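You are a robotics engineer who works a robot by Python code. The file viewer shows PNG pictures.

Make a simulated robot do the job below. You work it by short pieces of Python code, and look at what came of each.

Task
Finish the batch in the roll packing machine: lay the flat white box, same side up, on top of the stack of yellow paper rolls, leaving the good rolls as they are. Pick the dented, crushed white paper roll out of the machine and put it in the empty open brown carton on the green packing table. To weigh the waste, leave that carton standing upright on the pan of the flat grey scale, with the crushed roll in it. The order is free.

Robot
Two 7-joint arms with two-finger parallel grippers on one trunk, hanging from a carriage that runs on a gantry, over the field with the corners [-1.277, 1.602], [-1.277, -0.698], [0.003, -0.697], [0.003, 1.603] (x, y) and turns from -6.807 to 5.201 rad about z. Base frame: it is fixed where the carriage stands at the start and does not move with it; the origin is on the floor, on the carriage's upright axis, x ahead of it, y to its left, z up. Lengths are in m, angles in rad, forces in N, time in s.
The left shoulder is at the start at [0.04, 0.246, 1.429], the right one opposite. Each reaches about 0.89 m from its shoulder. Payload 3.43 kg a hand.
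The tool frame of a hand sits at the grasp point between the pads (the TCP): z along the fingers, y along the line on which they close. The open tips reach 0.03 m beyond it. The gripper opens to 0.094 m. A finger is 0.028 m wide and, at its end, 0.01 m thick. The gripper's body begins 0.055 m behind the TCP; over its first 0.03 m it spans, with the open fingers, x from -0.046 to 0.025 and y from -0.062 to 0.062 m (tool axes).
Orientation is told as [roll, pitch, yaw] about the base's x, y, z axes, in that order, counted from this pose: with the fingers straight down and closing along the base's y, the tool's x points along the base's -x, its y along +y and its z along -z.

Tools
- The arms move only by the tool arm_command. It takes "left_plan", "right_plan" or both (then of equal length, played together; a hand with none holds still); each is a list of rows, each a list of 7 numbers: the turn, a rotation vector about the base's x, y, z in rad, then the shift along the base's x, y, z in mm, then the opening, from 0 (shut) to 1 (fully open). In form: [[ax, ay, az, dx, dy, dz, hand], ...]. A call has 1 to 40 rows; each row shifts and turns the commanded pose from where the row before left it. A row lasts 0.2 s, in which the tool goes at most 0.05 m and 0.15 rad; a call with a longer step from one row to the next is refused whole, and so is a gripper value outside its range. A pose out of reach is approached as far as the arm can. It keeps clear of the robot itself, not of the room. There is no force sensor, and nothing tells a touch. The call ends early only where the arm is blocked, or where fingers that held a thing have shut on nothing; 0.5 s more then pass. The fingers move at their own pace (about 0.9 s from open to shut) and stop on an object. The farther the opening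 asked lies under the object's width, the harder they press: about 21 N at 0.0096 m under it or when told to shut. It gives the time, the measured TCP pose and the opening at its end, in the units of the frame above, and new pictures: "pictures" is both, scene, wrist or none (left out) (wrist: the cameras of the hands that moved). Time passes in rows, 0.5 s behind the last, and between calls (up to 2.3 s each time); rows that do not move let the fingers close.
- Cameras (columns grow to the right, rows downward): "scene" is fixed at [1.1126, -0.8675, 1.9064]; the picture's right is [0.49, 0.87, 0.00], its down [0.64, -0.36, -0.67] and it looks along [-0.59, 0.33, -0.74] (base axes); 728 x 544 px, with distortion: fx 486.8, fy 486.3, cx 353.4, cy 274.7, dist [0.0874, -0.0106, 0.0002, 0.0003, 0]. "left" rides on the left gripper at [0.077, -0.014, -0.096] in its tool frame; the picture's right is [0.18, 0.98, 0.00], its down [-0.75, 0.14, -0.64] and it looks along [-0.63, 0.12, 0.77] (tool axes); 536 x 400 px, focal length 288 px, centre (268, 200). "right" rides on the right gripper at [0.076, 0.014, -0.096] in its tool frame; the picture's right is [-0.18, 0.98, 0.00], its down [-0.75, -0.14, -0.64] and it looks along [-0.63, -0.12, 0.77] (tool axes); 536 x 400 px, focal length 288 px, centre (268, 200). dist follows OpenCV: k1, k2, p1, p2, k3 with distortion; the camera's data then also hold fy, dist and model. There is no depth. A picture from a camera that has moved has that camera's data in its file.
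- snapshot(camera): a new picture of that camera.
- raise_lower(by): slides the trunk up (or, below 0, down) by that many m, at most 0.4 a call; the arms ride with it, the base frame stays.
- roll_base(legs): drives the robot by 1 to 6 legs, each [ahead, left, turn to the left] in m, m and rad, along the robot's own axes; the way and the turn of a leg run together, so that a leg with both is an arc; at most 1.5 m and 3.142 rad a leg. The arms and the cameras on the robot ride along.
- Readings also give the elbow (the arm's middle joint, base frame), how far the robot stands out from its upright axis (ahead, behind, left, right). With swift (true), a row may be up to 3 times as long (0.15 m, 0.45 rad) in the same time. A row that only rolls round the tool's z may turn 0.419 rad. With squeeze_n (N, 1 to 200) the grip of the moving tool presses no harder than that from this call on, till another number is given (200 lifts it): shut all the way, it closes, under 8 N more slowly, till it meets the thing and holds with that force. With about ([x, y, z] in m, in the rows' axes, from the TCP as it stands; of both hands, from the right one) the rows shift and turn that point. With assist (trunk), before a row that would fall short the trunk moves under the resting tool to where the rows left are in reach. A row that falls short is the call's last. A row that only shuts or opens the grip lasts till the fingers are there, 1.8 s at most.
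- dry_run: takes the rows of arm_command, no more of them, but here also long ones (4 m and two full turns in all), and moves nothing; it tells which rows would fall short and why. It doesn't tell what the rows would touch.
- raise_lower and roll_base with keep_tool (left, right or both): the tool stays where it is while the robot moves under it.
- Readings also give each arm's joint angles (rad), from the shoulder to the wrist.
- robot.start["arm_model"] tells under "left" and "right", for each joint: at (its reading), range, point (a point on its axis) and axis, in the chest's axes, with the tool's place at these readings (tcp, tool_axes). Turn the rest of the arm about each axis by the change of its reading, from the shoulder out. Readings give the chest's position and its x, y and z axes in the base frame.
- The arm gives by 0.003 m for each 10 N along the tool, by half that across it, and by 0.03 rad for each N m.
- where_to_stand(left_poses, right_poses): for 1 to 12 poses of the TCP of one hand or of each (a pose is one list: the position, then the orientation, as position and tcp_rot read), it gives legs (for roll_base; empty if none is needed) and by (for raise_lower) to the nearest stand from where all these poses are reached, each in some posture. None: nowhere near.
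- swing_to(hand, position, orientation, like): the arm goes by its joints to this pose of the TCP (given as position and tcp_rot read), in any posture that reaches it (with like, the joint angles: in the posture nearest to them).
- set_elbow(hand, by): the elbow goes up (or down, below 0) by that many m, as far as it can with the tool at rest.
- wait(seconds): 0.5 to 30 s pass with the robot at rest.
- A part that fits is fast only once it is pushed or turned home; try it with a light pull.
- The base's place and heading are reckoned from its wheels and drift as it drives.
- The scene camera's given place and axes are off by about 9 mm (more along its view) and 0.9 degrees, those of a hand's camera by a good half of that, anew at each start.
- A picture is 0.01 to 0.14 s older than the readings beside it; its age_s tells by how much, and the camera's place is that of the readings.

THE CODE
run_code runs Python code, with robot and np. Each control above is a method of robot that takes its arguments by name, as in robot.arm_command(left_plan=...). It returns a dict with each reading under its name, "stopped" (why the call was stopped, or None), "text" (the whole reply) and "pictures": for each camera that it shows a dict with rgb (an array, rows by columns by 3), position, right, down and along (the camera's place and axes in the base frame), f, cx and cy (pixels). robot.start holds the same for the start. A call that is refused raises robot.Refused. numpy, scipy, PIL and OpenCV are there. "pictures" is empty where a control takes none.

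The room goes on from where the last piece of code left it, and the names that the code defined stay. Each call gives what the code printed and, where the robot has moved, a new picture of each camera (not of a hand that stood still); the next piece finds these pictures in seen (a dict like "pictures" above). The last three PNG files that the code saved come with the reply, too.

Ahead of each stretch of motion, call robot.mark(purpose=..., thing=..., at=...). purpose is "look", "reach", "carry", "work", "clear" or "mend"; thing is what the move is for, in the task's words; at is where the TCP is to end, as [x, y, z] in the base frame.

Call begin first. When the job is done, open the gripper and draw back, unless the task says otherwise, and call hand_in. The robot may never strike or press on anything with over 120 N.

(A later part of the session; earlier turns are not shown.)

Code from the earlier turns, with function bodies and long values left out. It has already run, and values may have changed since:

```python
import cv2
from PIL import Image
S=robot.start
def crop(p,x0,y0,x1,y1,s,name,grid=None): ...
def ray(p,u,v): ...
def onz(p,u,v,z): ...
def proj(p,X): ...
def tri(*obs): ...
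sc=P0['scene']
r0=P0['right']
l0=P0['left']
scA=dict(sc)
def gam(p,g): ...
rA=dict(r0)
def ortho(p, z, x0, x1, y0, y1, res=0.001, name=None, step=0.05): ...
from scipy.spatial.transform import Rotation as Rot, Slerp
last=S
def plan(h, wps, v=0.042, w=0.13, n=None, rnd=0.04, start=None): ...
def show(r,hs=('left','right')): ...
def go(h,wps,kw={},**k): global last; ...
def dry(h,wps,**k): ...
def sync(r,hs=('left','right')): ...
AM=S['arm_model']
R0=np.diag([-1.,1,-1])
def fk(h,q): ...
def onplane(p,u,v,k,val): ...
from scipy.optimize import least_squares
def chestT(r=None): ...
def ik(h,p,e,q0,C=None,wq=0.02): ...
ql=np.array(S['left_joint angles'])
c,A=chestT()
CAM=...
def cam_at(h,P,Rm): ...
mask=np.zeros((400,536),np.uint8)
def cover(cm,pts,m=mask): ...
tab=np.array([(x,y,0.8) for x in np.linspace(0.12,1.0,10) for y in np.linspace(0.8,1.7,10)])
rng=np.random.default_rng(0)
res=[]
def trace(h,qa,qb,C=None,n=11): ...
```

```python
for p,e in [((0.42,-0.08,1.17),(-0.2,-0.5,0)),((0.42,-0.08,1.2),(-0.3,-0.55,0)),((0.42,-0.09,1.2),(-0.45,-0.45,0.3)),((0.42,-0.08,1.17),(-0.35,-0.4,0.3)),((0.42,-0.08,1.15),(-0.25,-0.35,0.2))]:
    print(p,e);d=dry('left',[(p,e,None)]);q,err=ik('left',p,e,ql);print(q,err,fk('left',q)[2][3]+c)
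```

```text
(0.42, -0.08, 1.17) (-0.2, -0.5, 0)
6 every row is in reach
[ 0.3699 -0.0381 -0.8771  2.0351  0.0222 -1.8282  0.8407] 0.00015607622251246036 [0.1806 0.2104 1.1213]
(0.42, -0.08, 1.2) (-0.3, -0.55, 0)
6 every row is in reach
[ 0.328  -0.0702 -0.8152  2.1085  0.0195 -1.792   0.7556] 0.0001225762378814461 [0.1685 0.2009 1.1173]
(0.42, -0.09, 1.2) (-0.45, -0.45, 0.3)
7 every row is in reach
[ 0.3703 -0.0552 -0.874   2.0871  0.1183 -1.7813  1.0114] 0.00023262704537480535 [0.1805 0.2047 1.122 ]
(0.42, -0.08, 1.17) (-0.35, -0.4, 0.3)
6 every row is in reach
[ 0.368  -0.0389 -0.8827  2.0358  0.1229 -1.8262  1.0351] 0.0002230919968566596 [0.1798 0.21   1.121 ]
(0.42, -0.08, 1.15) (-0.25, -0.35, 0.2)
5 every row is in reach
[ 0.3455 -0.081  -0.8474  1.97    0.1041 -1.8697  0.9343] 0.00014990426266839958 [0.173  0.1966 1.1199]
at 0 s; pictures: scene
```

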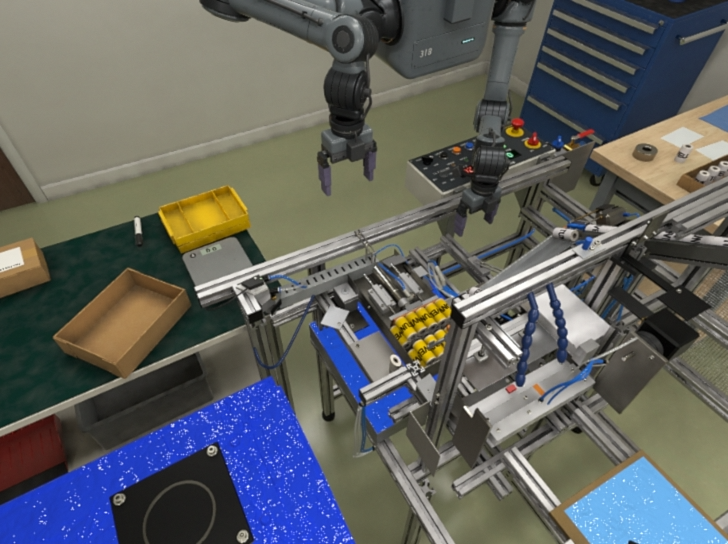

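```python
robot.mark(purpose='look',thing='flat white box',at=[0.42,-0.08,1.17])
r=go('left',[((0.42,-0.08,1.17),(-0.35,-0.4,0.3),None)])
```

```text
stopped: None clock 1.7 base [0.0007, 0.0025, 0.001] chest [-0.0002, 0.0012, 1.4288]
left [0.4194, -0.0789, 1.172] [-0.348, -0.404, 0.302] w 0.0945 elbow [0.1822, 0.2139, 1.1217] q [0.377, -0.028, -0.897, 2.044, 0.148, -1.833, 1.028]
at 2 s; pictures: scene, left
```

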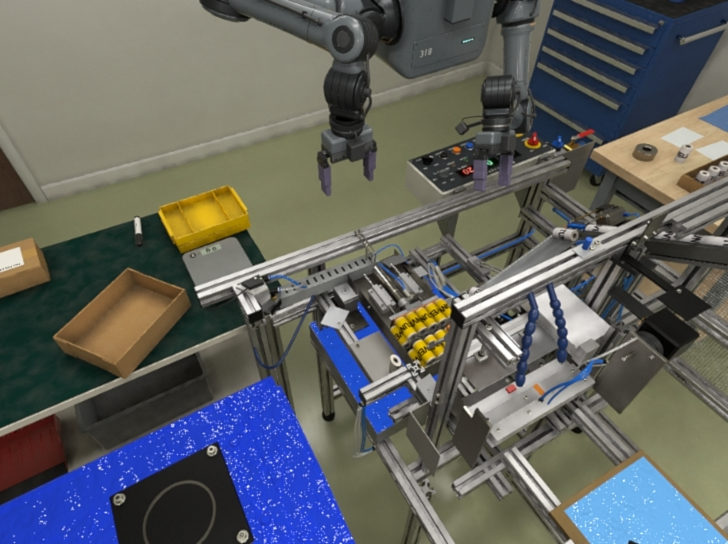

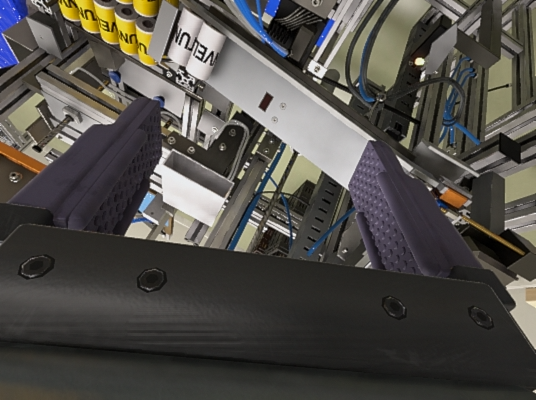

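```python
l1=seen['left'];s1=seen['scene']
crop(l1,110,110,290,260,6,'a.png',10)
im=cv2.resize(l1['rgb'][:280],None,fx=2.6,fy=2.6,interpolation=cv2.INTER_CUBIC);Image.fromarray(im[::-1,::-1]).save('b.png')
for uv in [(162,164),(172,149),(234,182),(226,198),(212,227),(165,205)]:
    print(uv,[(z,onz(l1,*uv,z).round(3).tolist(),proj(sc,onz(l1,*uv,z)).round(0).tolist(),proj(r0,onz(l1,*uv,z)).round(0).tolist()) for z in (0.85,0.9,0.95)])
```

```text
(162, 164) [(0.85, [1.185, -0.335, 0.85], [634.0, 593.0], [348.0, 301.0]), (0.9, [1.069, -0.303, 0.9], [603.0, 511.0], [362.0, 294.0]), (0.95, [0.954, -0.272, 0.95], [575.0, 439.0], [381.0, 286.0])]
(172, 149) [(0.85, [1.058, -0.302, 0.85], [589.0, 514.0], [358.0, 277.0]), (0.9, [0.959, -0.275, 0.9], [568.0, 452.0], [374.0, 271.0]), (0.95, [0.86, -0.247, 0.95], [549.0, 396.0], [394.0, 262.0])]
(234, 182) [(0.85, [1.053, -0.107, 0.85], [655.0, 464.0], [426.0, 269.0]), (0.9, [0.955, -0.105, 0.9], [625.0, 414.0], [441.0, 262.0]), (0.95, [0.857, -0.103, 0.95], [596.0, 366.0], [460.0, 253.0])]
(226, 198) [(0.85, [1.182, -0.106, 0.85], [716.0, 525.0], [420.0, 293.0]), (0.9, [1.067, -0.105, 0.9], [673.0, 460.0], [433.0, 287.0]), (0.95, [0.952, -0.103, 0.95], [634.0, 401.0], [451.0, 278.0])]
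(212, 227) [(0.85, [1.532, -0.104, 0.85], [967.0, 771.0], [407.0, 341.0]), (0.9, [1.371, -0.102, 0.9], [857.0, 634.0], [419.0, 335.0]), (0.95, [1.21, -0.101, 0.95], [766.0, 522.0], [434.0, 327.0])]
(165, 205) [(0.85, [1.564, -0.328, 0.85], [912.0, 926.0], [351.0, 349.0]), (0.9, [1.399, -0.297, 0.9], [803.0, 737.0], [362.0, 343.0]), (0.95, [1.233, -0.266, 0.95], [717.0, 589.0], [377.0, 336.0])]
at 2 s; pictures: a.png, b.png
```

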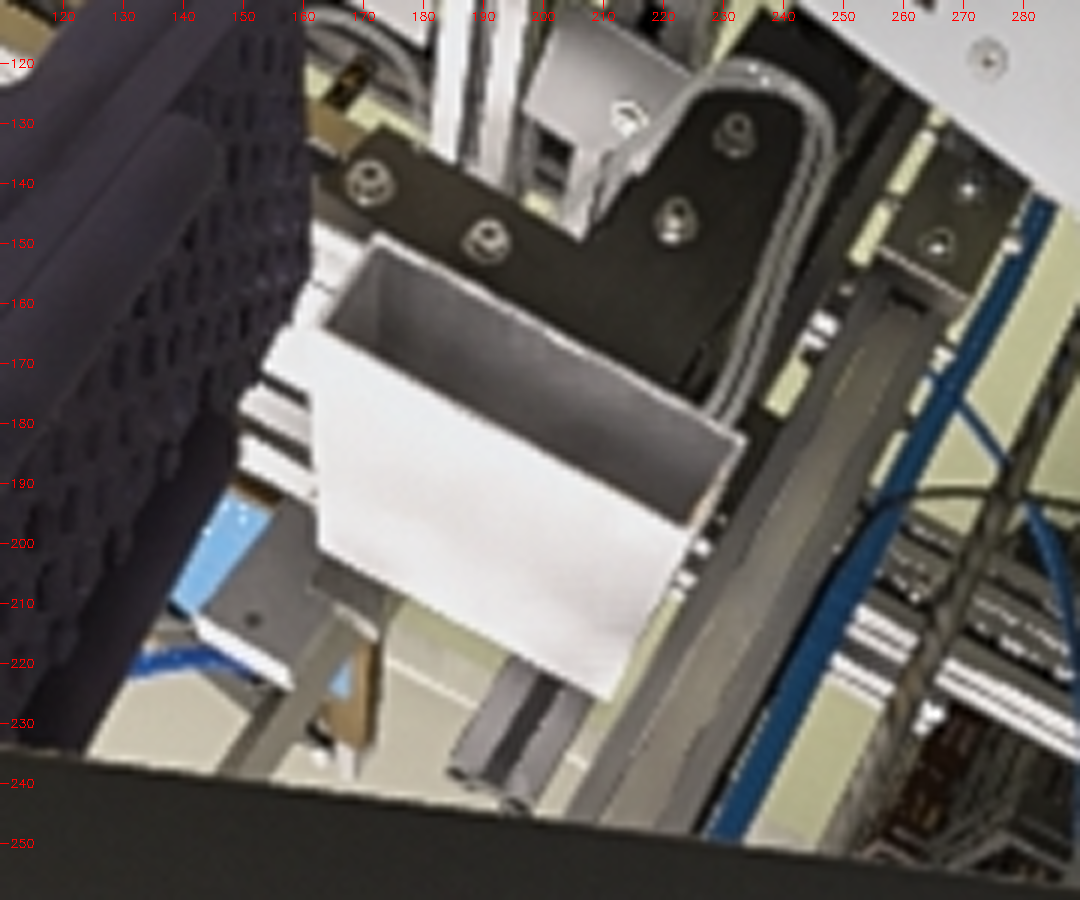

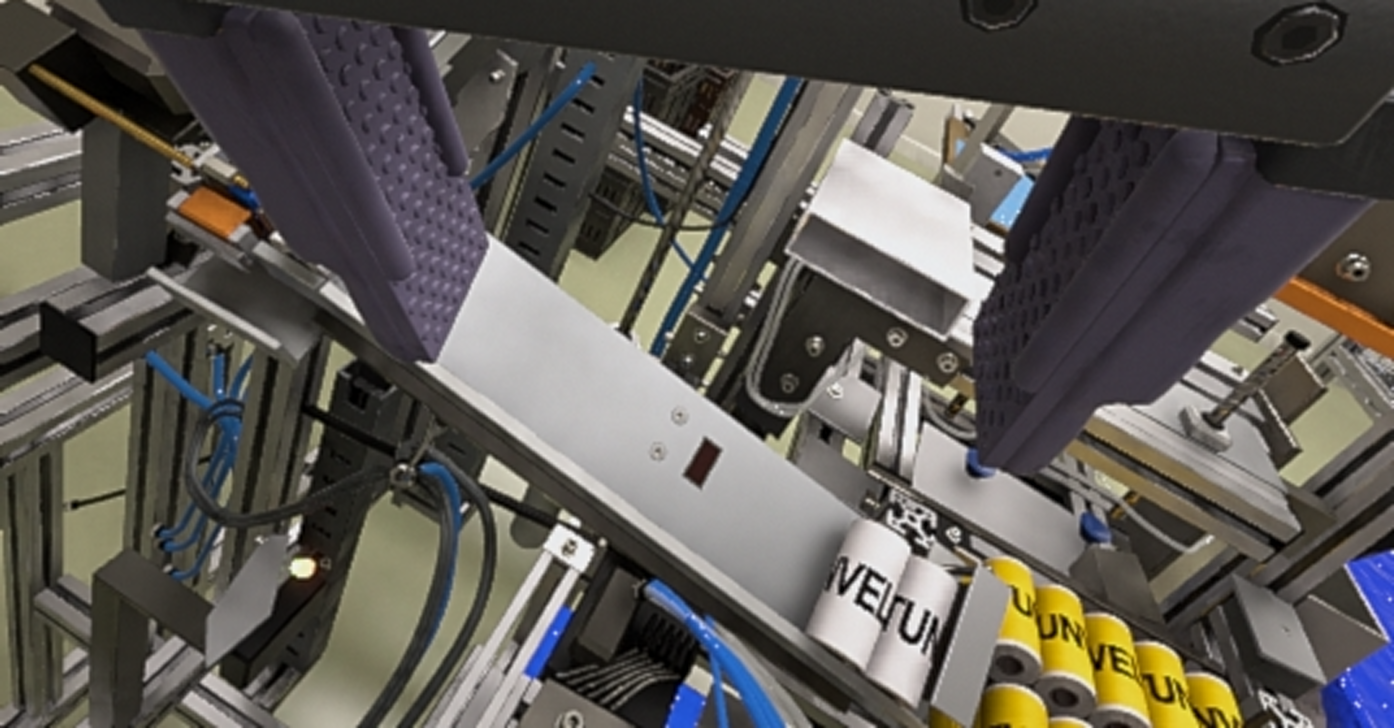

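```python
print('top near +y',tri((sc,562,283.5),(l1,224,198)),tri((r0,525,243),(l1,224,198)),tri((sc,562,283.5),(l1,224,198),(r0,525,243)))
print('bot near +y',tri((r0,514,230),(l1,234,182)))
print('top far +y',tri((sc,609,326),(l1,211,226)))
print('top far -y',tri((sc,576,348),(l1,163,201)))
print('top near -y',tri((sc,529,301),(l1,162,164)))
print('bot near -y',tri((sc,520,306),(l1,172,149)))
print('ramp win',tri((r0,501,157),(l1,266,101)))
print('dot',tri((r0,294,238),(l1,41,37)))
crop(gam(scA,0.7),510,270,630,380,10,'a.png',10)
crop(gam(l1,0.6),130,135,250,255,10,'b.png',10)
```

```text
top near +y (array([ 0.698 , -0.0979,  1.0651]), [[-2.1, 1.0], [1.3, 3.1]]) (array([ 0.6885, -0.1015,  1.0661]), [[-0.2, -0.2], [-0.0, 0.2]]) (array([ 0.6963, -0.097 ,  1.0637]), [[-2.5, 0.8], [2.5, 2.2], [-0.1, 1.6]])
bot near +y (array([ 0.689 , -0.0999,  1.0367]), [[-0.5, -0.5], [-0.1, 0.7]])
top far +y (array([ 0.8317, -0.0995,  1.067 ]), [[-0.5, 0.2], [0.2, 0.5]])
top far -y (array([ 0.8383, -0.1981,  1.065 ]), [[-0.6, 0.2], [0.3, 0.6]])
top near -y (array([ 0.6991, -0.1963,  1.0635]), [[-2.5, 0.7], [1.8, 3.4]])
bot near -y (array([ 0.6886, -0.1984,  1.0377]), [[-0.5, 0.1], [0.4, 0.6]])
ramp win (array([ 0.5856, -0.1122,  0.9692]), [[-0.5, -1.0], [-0.4, 1.4]])
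dot (array([ 0.7221, -0.4646,  0.9612]), [[-0.3, -0.9], [-0.1, 1.4]])
at 2 s; pictures: a.png, b.png
```

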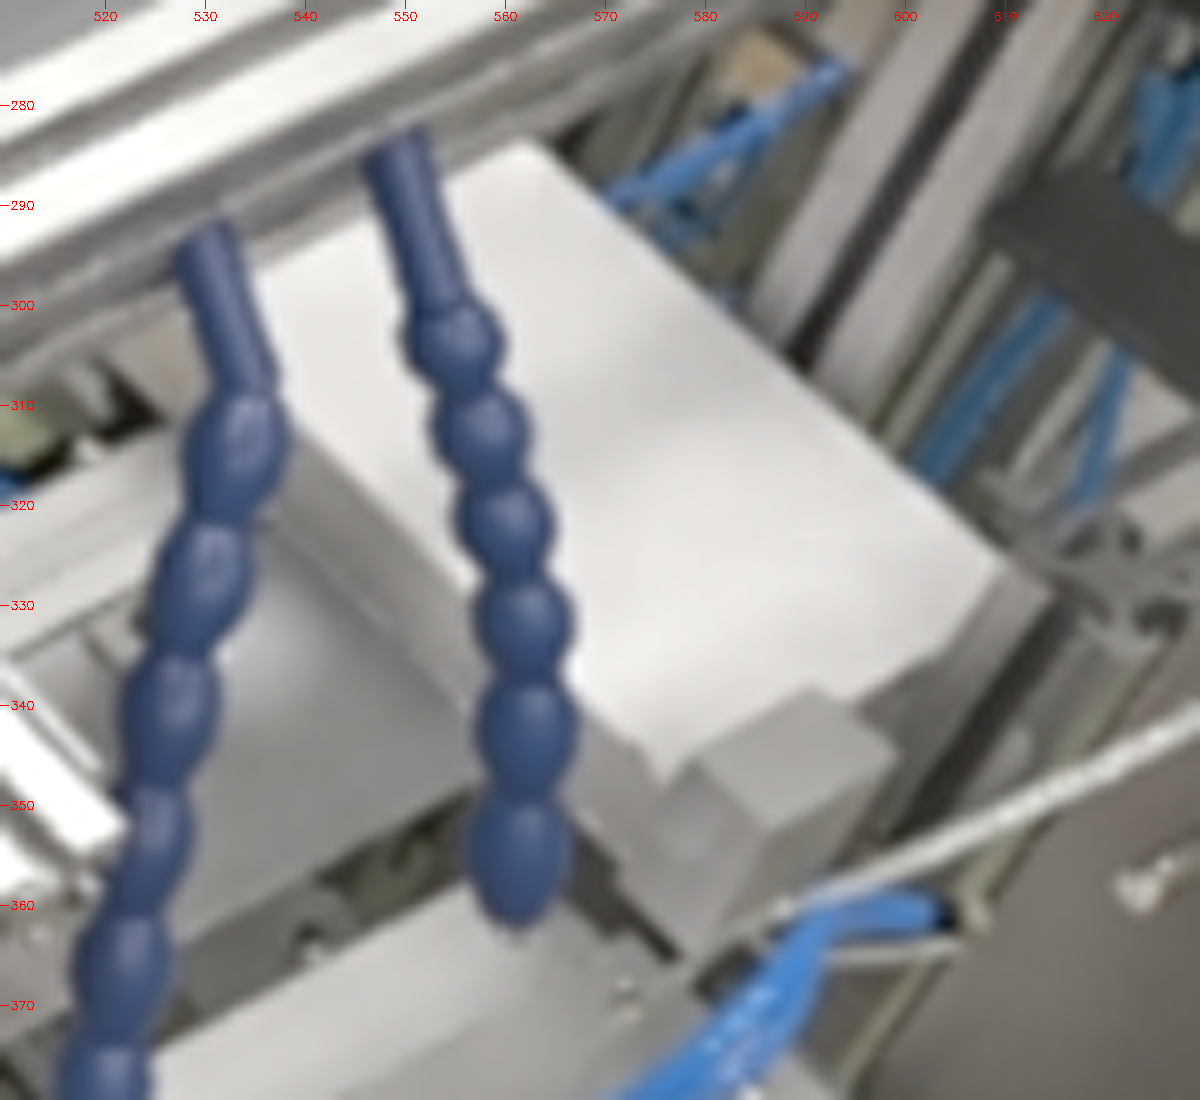

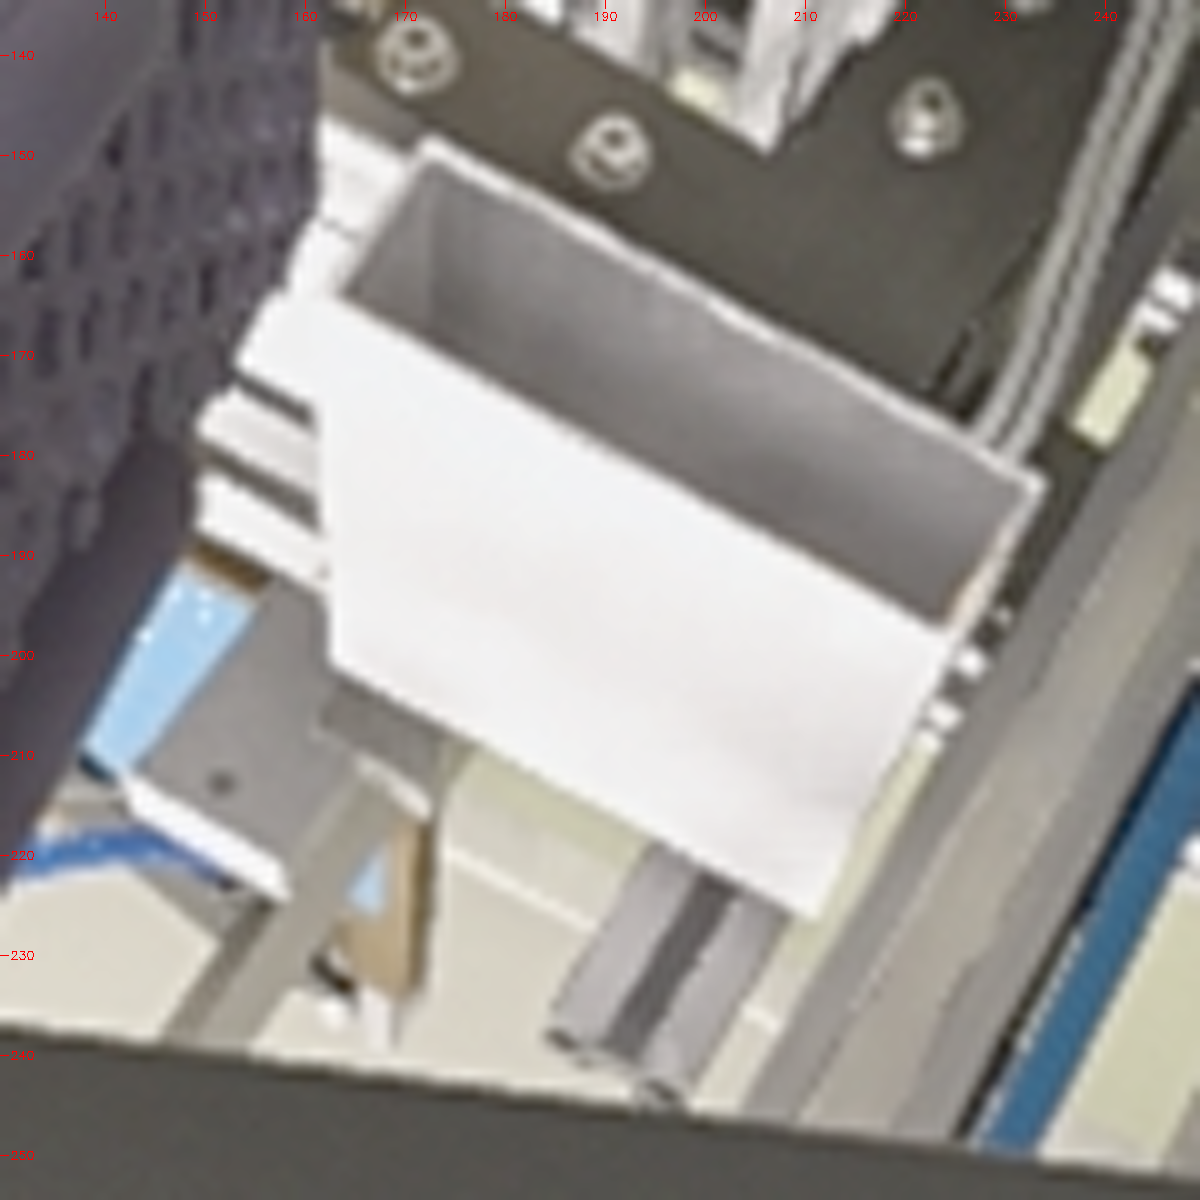

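```python
def Rh(tilt=0,yaw=0):  # level hand, closing vertically, camera on the right side
    return Rot.from_euler('z',yaw)*Rot.from_euler('y',-np.pi/2+tilt)*Rot.from_euler('z',np.pi/2)
print(Rh().as_matrix()@R0)
print('ramp screws',tri((r0,517,150),(l1,284,106)),tri((r0,517,163),(l1,275,119)))
print('bolts',tri((r0,481,206),(l1,222,146)),tri((r0,474,198),(l1,232,132)))
W=[((0.58,-0.165,1.09),Rh(0),0.7)]
dry('left',W)
ql=np.array(last['left_joint angles'])
q,err=ik('left',W[0][0],Rh(0),ql);print(q,err,fk('left',q)[2][3:6]+c)
for yb in (-0.3,-0.36,-0.42):
    C=(c+[0,yb,0],A);print('yb',yb)
    q1=q
    for nm,p,e in [('pre',(0.58,-0.165,1.09),Rh()),('pick',(0.685,-0.165,1.051),Rh()),('back',(0.53,-0.2,1.09),Rh(0.1)),('place',(0.50,-0.36,0.995),Rh(0.26))]:
        q1,err=ik('left',p,e,q1,C);print(nm,q1.round(2),round(err,3),(fk('left',q1)[2][3:6]+C[0]).round(3).tolist())
    q1=np.array(S['right_joint angles'])
    for nm,p,e in [('preroll',(0.616,-0.474,1.02),(0,0,0)),('roll',(0.616,-0.474,0.92),(0,0,0)),('carton',(0.15,-0.96,0.88),(0,0,0))]:
        q1,err=ik('right',p,e,q1,C);print(nm,q1.round(2),round(err,3),(fk('right',q1)[2][3:6]+C[0]).round(3).tolist())
crop(l1,0,0,260,130,5,'a.png',10)
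```

```text
[[ 0. -0.  1.]
 [-1.  0.  0.]
 [-0. -1. -0.]]
ramp screws (array([ 0.5782, -0.0898,  0.9676]), [[-0.4, -0.7], [-0.3, 1.1]]) (array([ 0.5945, -0.0917,  0.979 ]), [[-0.6, -1.0], [-0.4, 1.4]])
bolts (array([ 0.6599, -0.1398,  1.0062]), [[1.1, 1.6], [0.4, -2.2]]) (array([ 0.6625, -0.1376,  0.9785]), [[0.0, 0.1], [0.0, -0.2]])
13 every row is in reach
[ 0.715  -0.3714 -1.722   0.6684  1.2144 -0.7107  2.2889] 0.003277208093209538 [[ 0.2359  0.0956  1.1958]
 [ 0.3307 -0.131   1.0519]
 [ 0.3899 -0.1647  1.0903]]
yb -0.3
pre [ 0.82  0.52 -1.82  1.59  1.34 -0.69  2.25] 0.0 [[0.259, 0.091, 1.212], [0.33, -0.134, 1.051], [0.39, -0.165, 1.09]]
pick [ 0.83  0.36 -1.68  1.11  0.98 -0.56  2.62] 0.0 [[0.279, 0.039, 1.205], [0.429, -0.129, 1.03], [0.495, -0.165, 1.051]]
back [ 0.69  0.49 -1.72  1.74  1.42 -0.72  1.99] 0.0 [[0.236, 0.078, 1.184], [0.278, -0.179, 1.068], [0.341, -0.2, 1.109]]
place [ 0.54  0.01 -1.69  1.23  1.33 -0.78  2.07] 0.0 [[0.211, -0.081, 1.136], [0.25, -0.334, 1.012], [0.316, -0.36, 1.044]]
preroll [-1.12  2.54  0.57  1.75 -0.46  0.14  2.69] 1.318 [[0.311, -0.724, 1.53], [0.478, -0.588, 1.344], [0.506, -0.574, 1.273]]
roll [-1.12  2.54  0.42  1.81 -0.29  0.06  2.68] 1.962 [[0.31, -0.728, 1.527], [0.454, -0.613, 1.31], [0.478, -0.596, 1.237]]
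carton [-1.12  1.7  -0.24  1.47 -0.21  0.15  1.66] 0.001 [[0.085, -0.882, 1.417], [0.149, -0.948, 1.147], [0.15, -0.96, 1.07]]
yb -0.36
pre [ 0.83  0.68 -1.83  1.65  1.28 -0.64  2.35] 0.0 [[0.243, 0.076, 1.232], [0.327, -0.132, 1.057], [0.39, -0.165, 1.09]]
pick [ 0.85  0.5  -1.71  1.17  0.96 -0.53  2.69] 0.0 [[0.271, 0.021, 1.218], [0.428, -0.129, 1.034], [0.495, -0.165, 1.051]]
back [ 0.72  0.66 -1.75  1.82  1.36 -0.69  2.11] 0.0 [[0.225, 0.07, 1.209], [0.277, -0.174, 1.072], [0.341, -0.2, 1.109]]
place [ 0.57  0.18 -1.73  1.4   1.36 -0.79  2.08] 0.0 [[0.219, -0.081, 1.141], [0.251, -0.333, 1.011], [0.316, -0.36, 1.044]]
preroll [-1.12  2.54  0.62  1.81 -0.44  0.1   2.74] 1.585 [[0.311, -0.783, 1.531], [0.468, -0.627, 1.352], [0.495, -0.607, 1.282]]
roll [-1.12  2.54  0.48  1.86 -0.3   0.04  2.72] 2.21 [[0.31, -0.786, 1.528], [0.448, -0.652, 1.318], [0.471, -0.63, 1.247]]
carton [-1.12  1.78 -0.31  1.67 -0.13 -0.    1.78] 0.0 [[0.109, -0.938, 1.429], [0.15, -0.96, 1.148], [0.15, -0.96, 1.07]]
yb -0.42
pre [ 0.84  0.82 -1.83  1.67  1.21 -0.57  2.47] 0.0 [[0.223, 0.054, 1.253], [0.324, -0.132, 1.064], [0.39, -0.165, 1.09]]
pick [ 0.86  0.61 -1.73  1.19  0.93 -0.47  2.78] 0.0 [[0.26, -0.004, 1.232], [0.425, -0.132, 1.038], [0.495, -0.165, 1.051]]
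back [ 0.75  0.82 -1.79  1.87  1.28 -0.65  2.26] 0.0 [[0.207, 0.055, 1.239], [0.275, -0.17, 1.079], [0.341, -0.2, 1.109]]
place [ 0.6   0.35 -1.76  1.54  1.35 -0.78  2.13] 0.0 [[0.22, -0.085, 1.154], [0.251, -0.331, 1.013], [0.316, -0.36, 1.044]]
preroll [-1.12  2.54  0.67  1.86 -0.42  0.07  2.78] 1.888 [[0.311, -0.842, 1.532], [0.458, -0.669, 1.36], [0.484, -0.643, 1.291]]
roll [-1.12  2.54  0.53  1.9  -0.29  0.02  2.75] 2.494 [[0.311, -0.845, 1.529], [0.441, -0.694, 1.327], [0.464, -0.667, 1.257]]
carton [-1.12  1.76 -0.26  1.82 -0.19 -0.17  1.79] 0.0 [[0.105, -0.999, 1.426], [0.153, -0.973, 1.147], [0.15, -0.96, 1.07]]
at 2 s; pictures: scene, a.png
```

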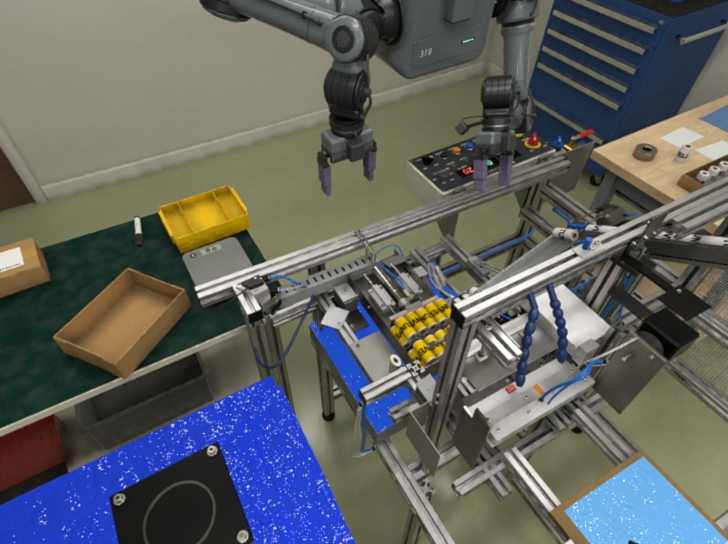

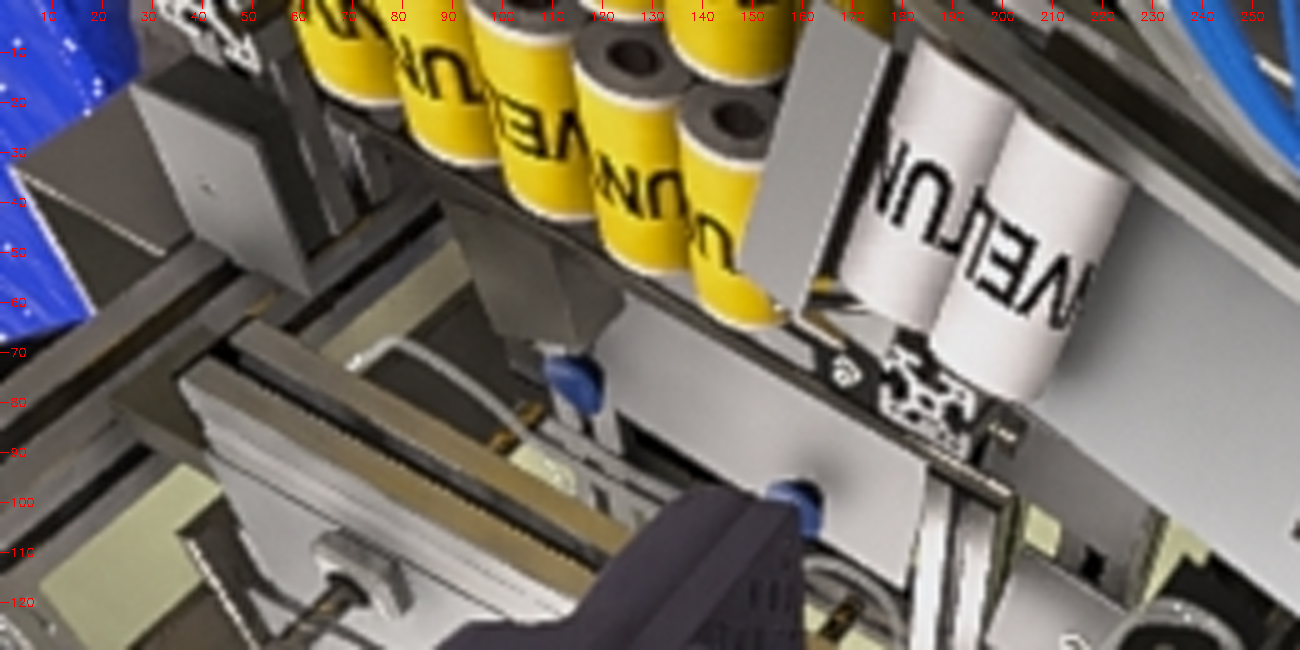

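```python
def tiles(items,name,r=20,s=10,cols=3):
    ts=[]
    for it in items:
        p,u,v=it[:3];u0,v0=int(round(u)),int(round(v))
        pad=cv2.copyMakeBorder(p['rgb'],r,r,r,r,cv2.BORDER_CONSTANT)
        im=cv2.resize(pad[v0:v0+2*r,u0:u0+2*r],None,fx=s,fy=s,interpolation=cv2.INTER_CUBIC).copy()
        st=10 if r>12 else 5
        for x in range(u0-r,u0+r):
            if x%st==0: X=int((x-u0+r+.5)*s);cv2.line(im,(X,0),(X,8),(255,0,0));cv2.putText(im,str(x),(X-12,20),0,0.4,(255,0,0))
        for y in range(v0-r,v0+r):
            if y%st==0: Y=int((y-v0+r+.5)*s);cv2.line(im,(0,Y),(8,Y),(255,0,0));cv2.putText(im,str(y),(10,Y+4),0,0.4,(255,0,0))
        cv2.drawMarker(im,(int((u-u0+r+.5)*s),int((v-v0+r+.5)*s)),(255,0,0),cv2.MARKER_CROSS,9)
        ts.append(im)
    while len(ts)%cols: ts.append(np.zeros_like(ts[0]))
    Image.fromarray(np.vstack([np.hstack(ts[i:i+cols]) for i in range(0,len(ts),cols)])).save(name)
def toolpt(r,h,x):
    return np.array(r[h+'_position'])+Rot.from_euler('xyz',r[h+'_tcp_rot']).as_matrix()@R0@np.array(x)
R1=last
it=[];tips=[]
for p,r,h in [(scA,S,'right'),(scA,S,'left'),(s1,R1,'left')]:
    for sg in (-1,1):
        X=toolpt(r,h,[0,sg*0.052,0.03]);tips.append(X);it.append((gam(p,0.7),*proj(p,X)));print(X,proj(p,X))
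tiles(it,'a.png')
crop(gam(scA,0.7),185,215,405,335,6,'b.png',10)
crop(gam(rA,0.8),0,0,140,115,8,'c.png',10)
```

```text
[ 0.3549 -0.502   1.2446] [329.0002 194.5832]
[ 0.3549 -0.398   1.2444] [370.3992 180.2327]
[ 0.3861 -0.1184  0.9699] [459.7139 236.4879]
[ 0.3861 -0.0144  0.9699] [489.1641 224.1553]
[ 0.4409 -0.1341  1.1624] [481.6864 193.8303]
[ 0.4251 -0.0366  1.1298] [505.6544 188.6718]
at 2 s; pictures: a.png, b.png, c.png
```

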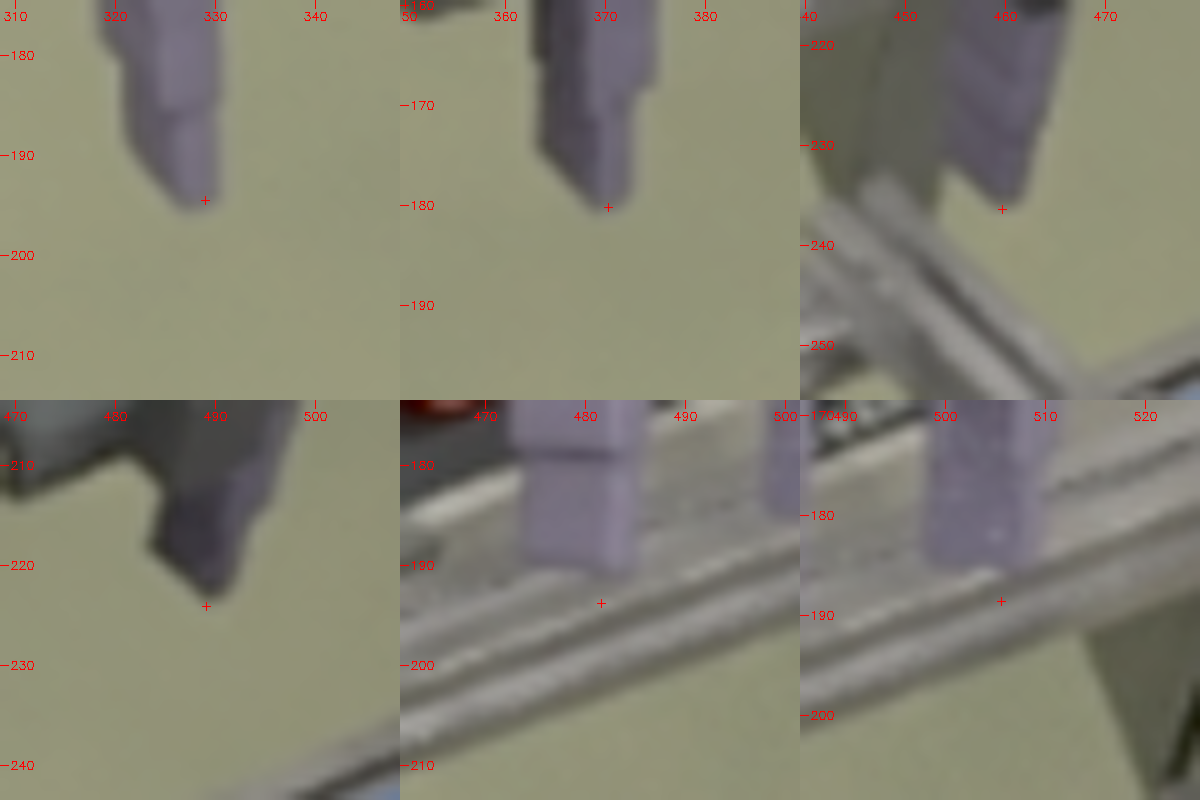

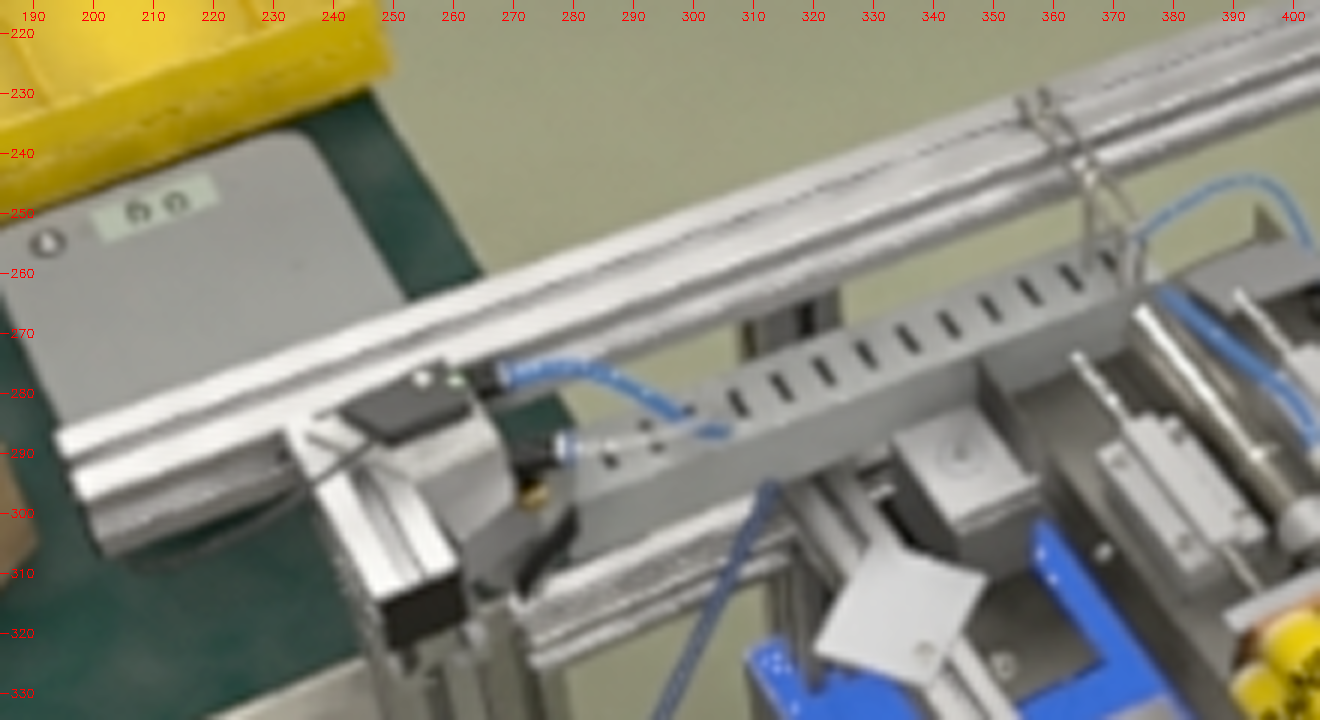

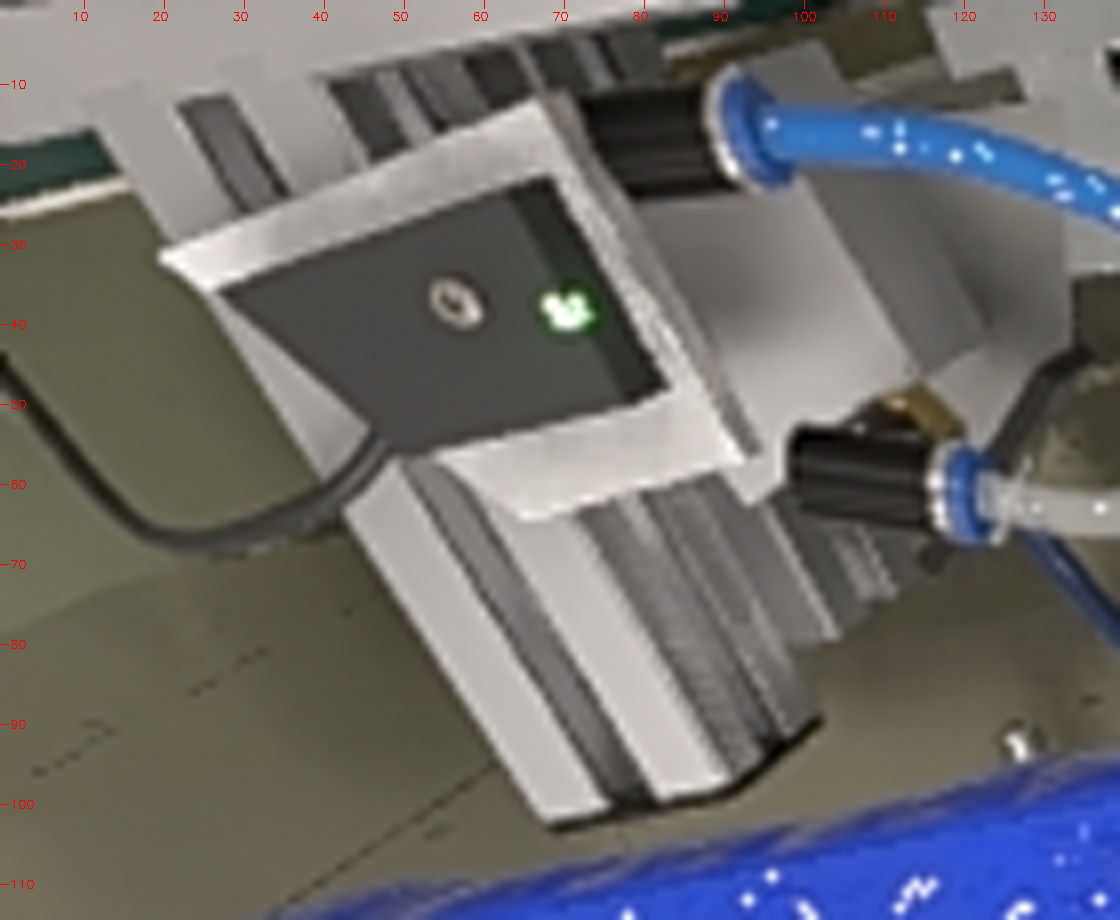

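```python
def corr(p,x):
    B=np.array([p['right'],p['down'],p['along']],float).T
    q=dict(p);q['position']=np.array(p['position'],float)+B@x[3:6];B2=B@Rot.from_rotvec(x[:3]).as_matrix()
    q['right'],q['down'],q['along']=B2.T;return q
V={'s':('scene',scA),'r0':('right',rA),'l0':('left',l0),'l1':('left',l1)}
known=[('s',X,uv,0.7) for X,uv in zip(tips,[(325.7,191.3),(368,177.3),(457.9,233.5),(487.3,220.2),(479.5,190.2),(503.7,184.5)])]
F={'logo':{'s':(338.3,322.7),'r0':(235.3,84)},'rolltop':{'s':(395.2,359.8),'r0':(281.3,187.8)},'screw':{'s':(357.2,345),'r0':(251,127.5)},
'profile':{'s':(415.3,367.5),'r0':(295.4,211.7)},'disc':{'s':(344.5,290),'r0':(261,29)},'screw2':{'s':(351.5,325.5),'r0':(257,77)},
'sqA':{'s':(320.3,322.8),'r0':(207.5,72)},'sqB':{'s':(349,310.5),'r0':(257.5,63.5)},'plateA':{'s':(378.5,330.5),'r0':(287,113.5)},
'led':{'s':(260.3,278),'r0':(70.5,38.5)},'sscrew':{'s':(255,277.5),'r0':(56.5,37.5)},'fit1':{'s':(269,277),'r0':(92.5,15.5)},'fit2':{'s':(279,289),'r0':(119.5,61)},
'capA':{'s':(248.3,314.3),'r0':(67,102)},'capB':{'s':(260.7,309.3),'r0':(90.5,96.5)},'junc':{'s':(231.5,286),'r0':(11,15)},
'dot':{'s':(428,389.5),'r0':(293.8,237.8),'l1':(41,37)},'bluecorner':{'s':(271,376),'r0':(151,89)},
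'boxTN+':{'r0':(525,243),'l1':(224.5,198.5)},'boxBN+':{'r0':(514,230),'l1':(234,182.5)},'boxTF+':{'s':(609.5,326),'l1':(211,226.3)},
'win':{'r0':(501,157),'l1':(266,101)},'brk':{'s':(420,265.5),'r0':(423.3,19.3)},'brk2':{'s':(419.5,276.5),'r0':(400.5,47.5)}}
cal={k:np.zeros(6) for k in('scene','left','right')}
def BA(verbose=True):
    global PT
    names=list(F);X0=[tri(*[(corr(V[v][1],cal[V[v][0]]),*uv) for v,uv in F[n].items()])[0] for n in names]
    ks=['scene','left','right'];sig={'scene':np.r_[[0.011]*3,0.006,0.006,0.01],'left':np.r_[[0.006]*3,0.003,0.003,0.005],'right':np.r_[[0.006]*3,0.003,0.003,0.005]}
    def f(x):
        cc={k:x[6*i:6*i+6] for i,k in enumerate(ks)};vs={v:corr(V[v][1],cc[V[v][0]]) for v in V}
        out=[cc[k]/sig[k] for k in ks]
        for v,X,uv,s in known: out.append((proj(vs[v],X)-uv)/s)
        for i,n in enumerate(names):
            for v,uv in F[n].items(): out.append((proj(vs[v],x[18+3*i:21+3*i])-uv)/0.6)
        return np.concatenate(out)
    s=least_squares(f,np.r_[np.concatenate([cal[k] for k in ks]),np.ravel(X0)],loss='soft_l1',f_scale=2,x_scale=0.01)
    for i,k in enumerate(ks): cal[k]=s.x[6*i:6*i+6];print(k,cal[k])
    PT={n:s.x[18+3*i:21+3*i] for i,n in enumerate(names)}
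    for n in names:
        if verbose is True or n in verbose: print(n,PT[n],{v:(proj(cv(v),PT[n])-uv).round(1).tolist() for v,uv in F[n].items()})
    print('known',[(proj(cv(v),X)-uv).round(1).tolist() for v,X,uv,s_ in known])
def cv(v): return corr(V[v][1],cal[V[v][0]])
BA()
```

```text
scene [-0.0068  0.0037  0.0039  0.0011 -0.0013  0.0051]
left [-0.0011  0.0035  0.0003  0.0004 -0.0001  0.0086]
right [ 0.002  -0.0026 -0.0013  0.0011  0.0003 -0.0021]
logo [ 0.4258 -0.5204  0.8669] {'s': [0.1, -0.0], 'r0': [-0.1, -0.0]}
rolltop [ 0.6206 -0.4734  0.9195] {'s': [0.0, -0.0], 'r0': [-0.0, -0.0]}
screw [ 0.5096 -0.5119  0.8653] {'s': [-0.1, 0.0], 'r0': [0.0, 0.0]}
profile [ 0.6702 -0.4531  0.9402] {'s': [-0.0, 0.0], 'r0': [0.0, 0.0]}
disc [ 0.3506 -0.4597  0.8874] {'s': [0.2, -0.0], 'r0': [-0.1, -0.0]}
screw2 [ 0.4305 -0.4842  0.8355] {'s': [-0.2, 0.0], 'r0': [0.1, 0.0]}
sqA [ 0.3994 -0.5615  0.8631] {'s': [-0.3, -0.0], 'r0': [0.2, 0.0]}
sqB [ 0.4017 -0.4762  0.8638] {'s': [-0.3, 0.0], 'r0': [0.2, 0.0]}
plateA [ 0.4963 -0.4408  0.8623] {'s': [-0.3, 0.1], 'r0': [0.2, 0.0]}
led [ 0.3019 -0.6676  1.0044] {'s': [0.3, 0.1], 'r0': [-0.1, -0.0]}
sscrew [ 0.2978 -0.6794  1.009 ] {'s': [0.2, 0.1], 'r0': [-0.1, -0.0]}
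fit1 [ 0.2871 -0.6429  0.9808] {'s': [-0.2, -0.1], 'r0': [0.1, 0.0]}
fit2 [ 0.3376 -0.6369  0.9815] {'s': [0.1, 0.0], 'r0': [-0.0, -0.0]}
capA [ 0.3725 -0.7335  0.9825] {'s': [-1.0, -0.4], 'r0': [0.4, 0.1]}
capB [ 0.3723 -0.7003  0.9789] {'s': [-0.0, -0.0], 'r0': [0.0, 0.0]}
junc [ 0.2692 -0.7351  0.9808] {'s': [-0.1, -0.1], 'r0': [0.0, 0.0]}
dot [ 0.7333 -0.4655  0.9519] {'s': [-0.2, -0.1], 'r0': [-0.1, 0.0], 'l1': [0.1, 0.1]}
bluecorner [ 0.4318 -0.7135  0.7681] {'s': [4.8, 0.3], 'r0': [-1.2, -0.2]}
boxTN+ [ 0.6912 -0.0978  1.0635] {'r0': [0.1, 0.1], 'l1': [0.0, -0.1]}
boxBN+ [ 0.6908 -0.0969  1.0348] {'r0': [-0.1, -0.1], 'l1': [-0.0, 0.1]}
boxTF+ [ 0.8387 -0.097   1.0622] {'s': [0.1, -0.1], 'l1': [-0.1, -0.1]}
win [ 0.587  -0.1096  0.968 ] {'r0': [-0.0, -0.0], 'l1': [-0.0, 0.0]}
brk [ 0.3806 -0.2307  0.8929] {'s': [0.3, -0.2], 'r0': [-0.2, -0.1]}
brk2 [ 0.413  -0.2573  0.8906] {'s': [-0.4, 0.2], 'r0': [0.2, 0.1]}
known [[0.5, 0.2], [-0.2, -0.4], [-0.2, -0.4], [-0.1, 0.4], [0.2, -0.0], [0.0, 0.4]]
at 2 s; pictures: none, as the robot has not moved
```

```python
F.pop('bluecorner');BA(verbose=[])
s_=cv('s');r_=cv('r0')
o1,da=ray(s_,90,389);_,db=ray(s_,245,324);n=np.cross(da,db)
for uv in [(0,25),(15,21.5),(88,5.5)]:
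    o,d=ray(r_,*uv);print('table edge',o+d*((o1-o)@n)/(d@n))
crop(gam(scA,0.8),45,255,200,390,7,'a.png',10)
ortho(gam(s_,0.7),0.80,-0.4,0.45,-1.35,-0.5,0.001,'b.png')
```

```text
scene [-0.0064  0.0029  0.0053  0.0019 -0.0011  0.005 ]
left [-0.0009  0.0034  0.0011  0.0003 -0.0001  0.0085]
right [ 0.0018 -0.0003 -0.0006 -0.0004 -0.0003 -0.0021]
known [[0.4, 0.3], [-0.3, -0.3], [-0.1, -0.4], [-0.0, 0.3], [0.1, -0.1], [-0.0, 0.3]]
table edge [ 0.2752 -0.8805  0.8275]
table edge [ 0.2754 -0.8528  0.8275]
table edge [ 0.2777 -0.7232  0.8289]
at 2 s; pictures: a.png, b.png
```

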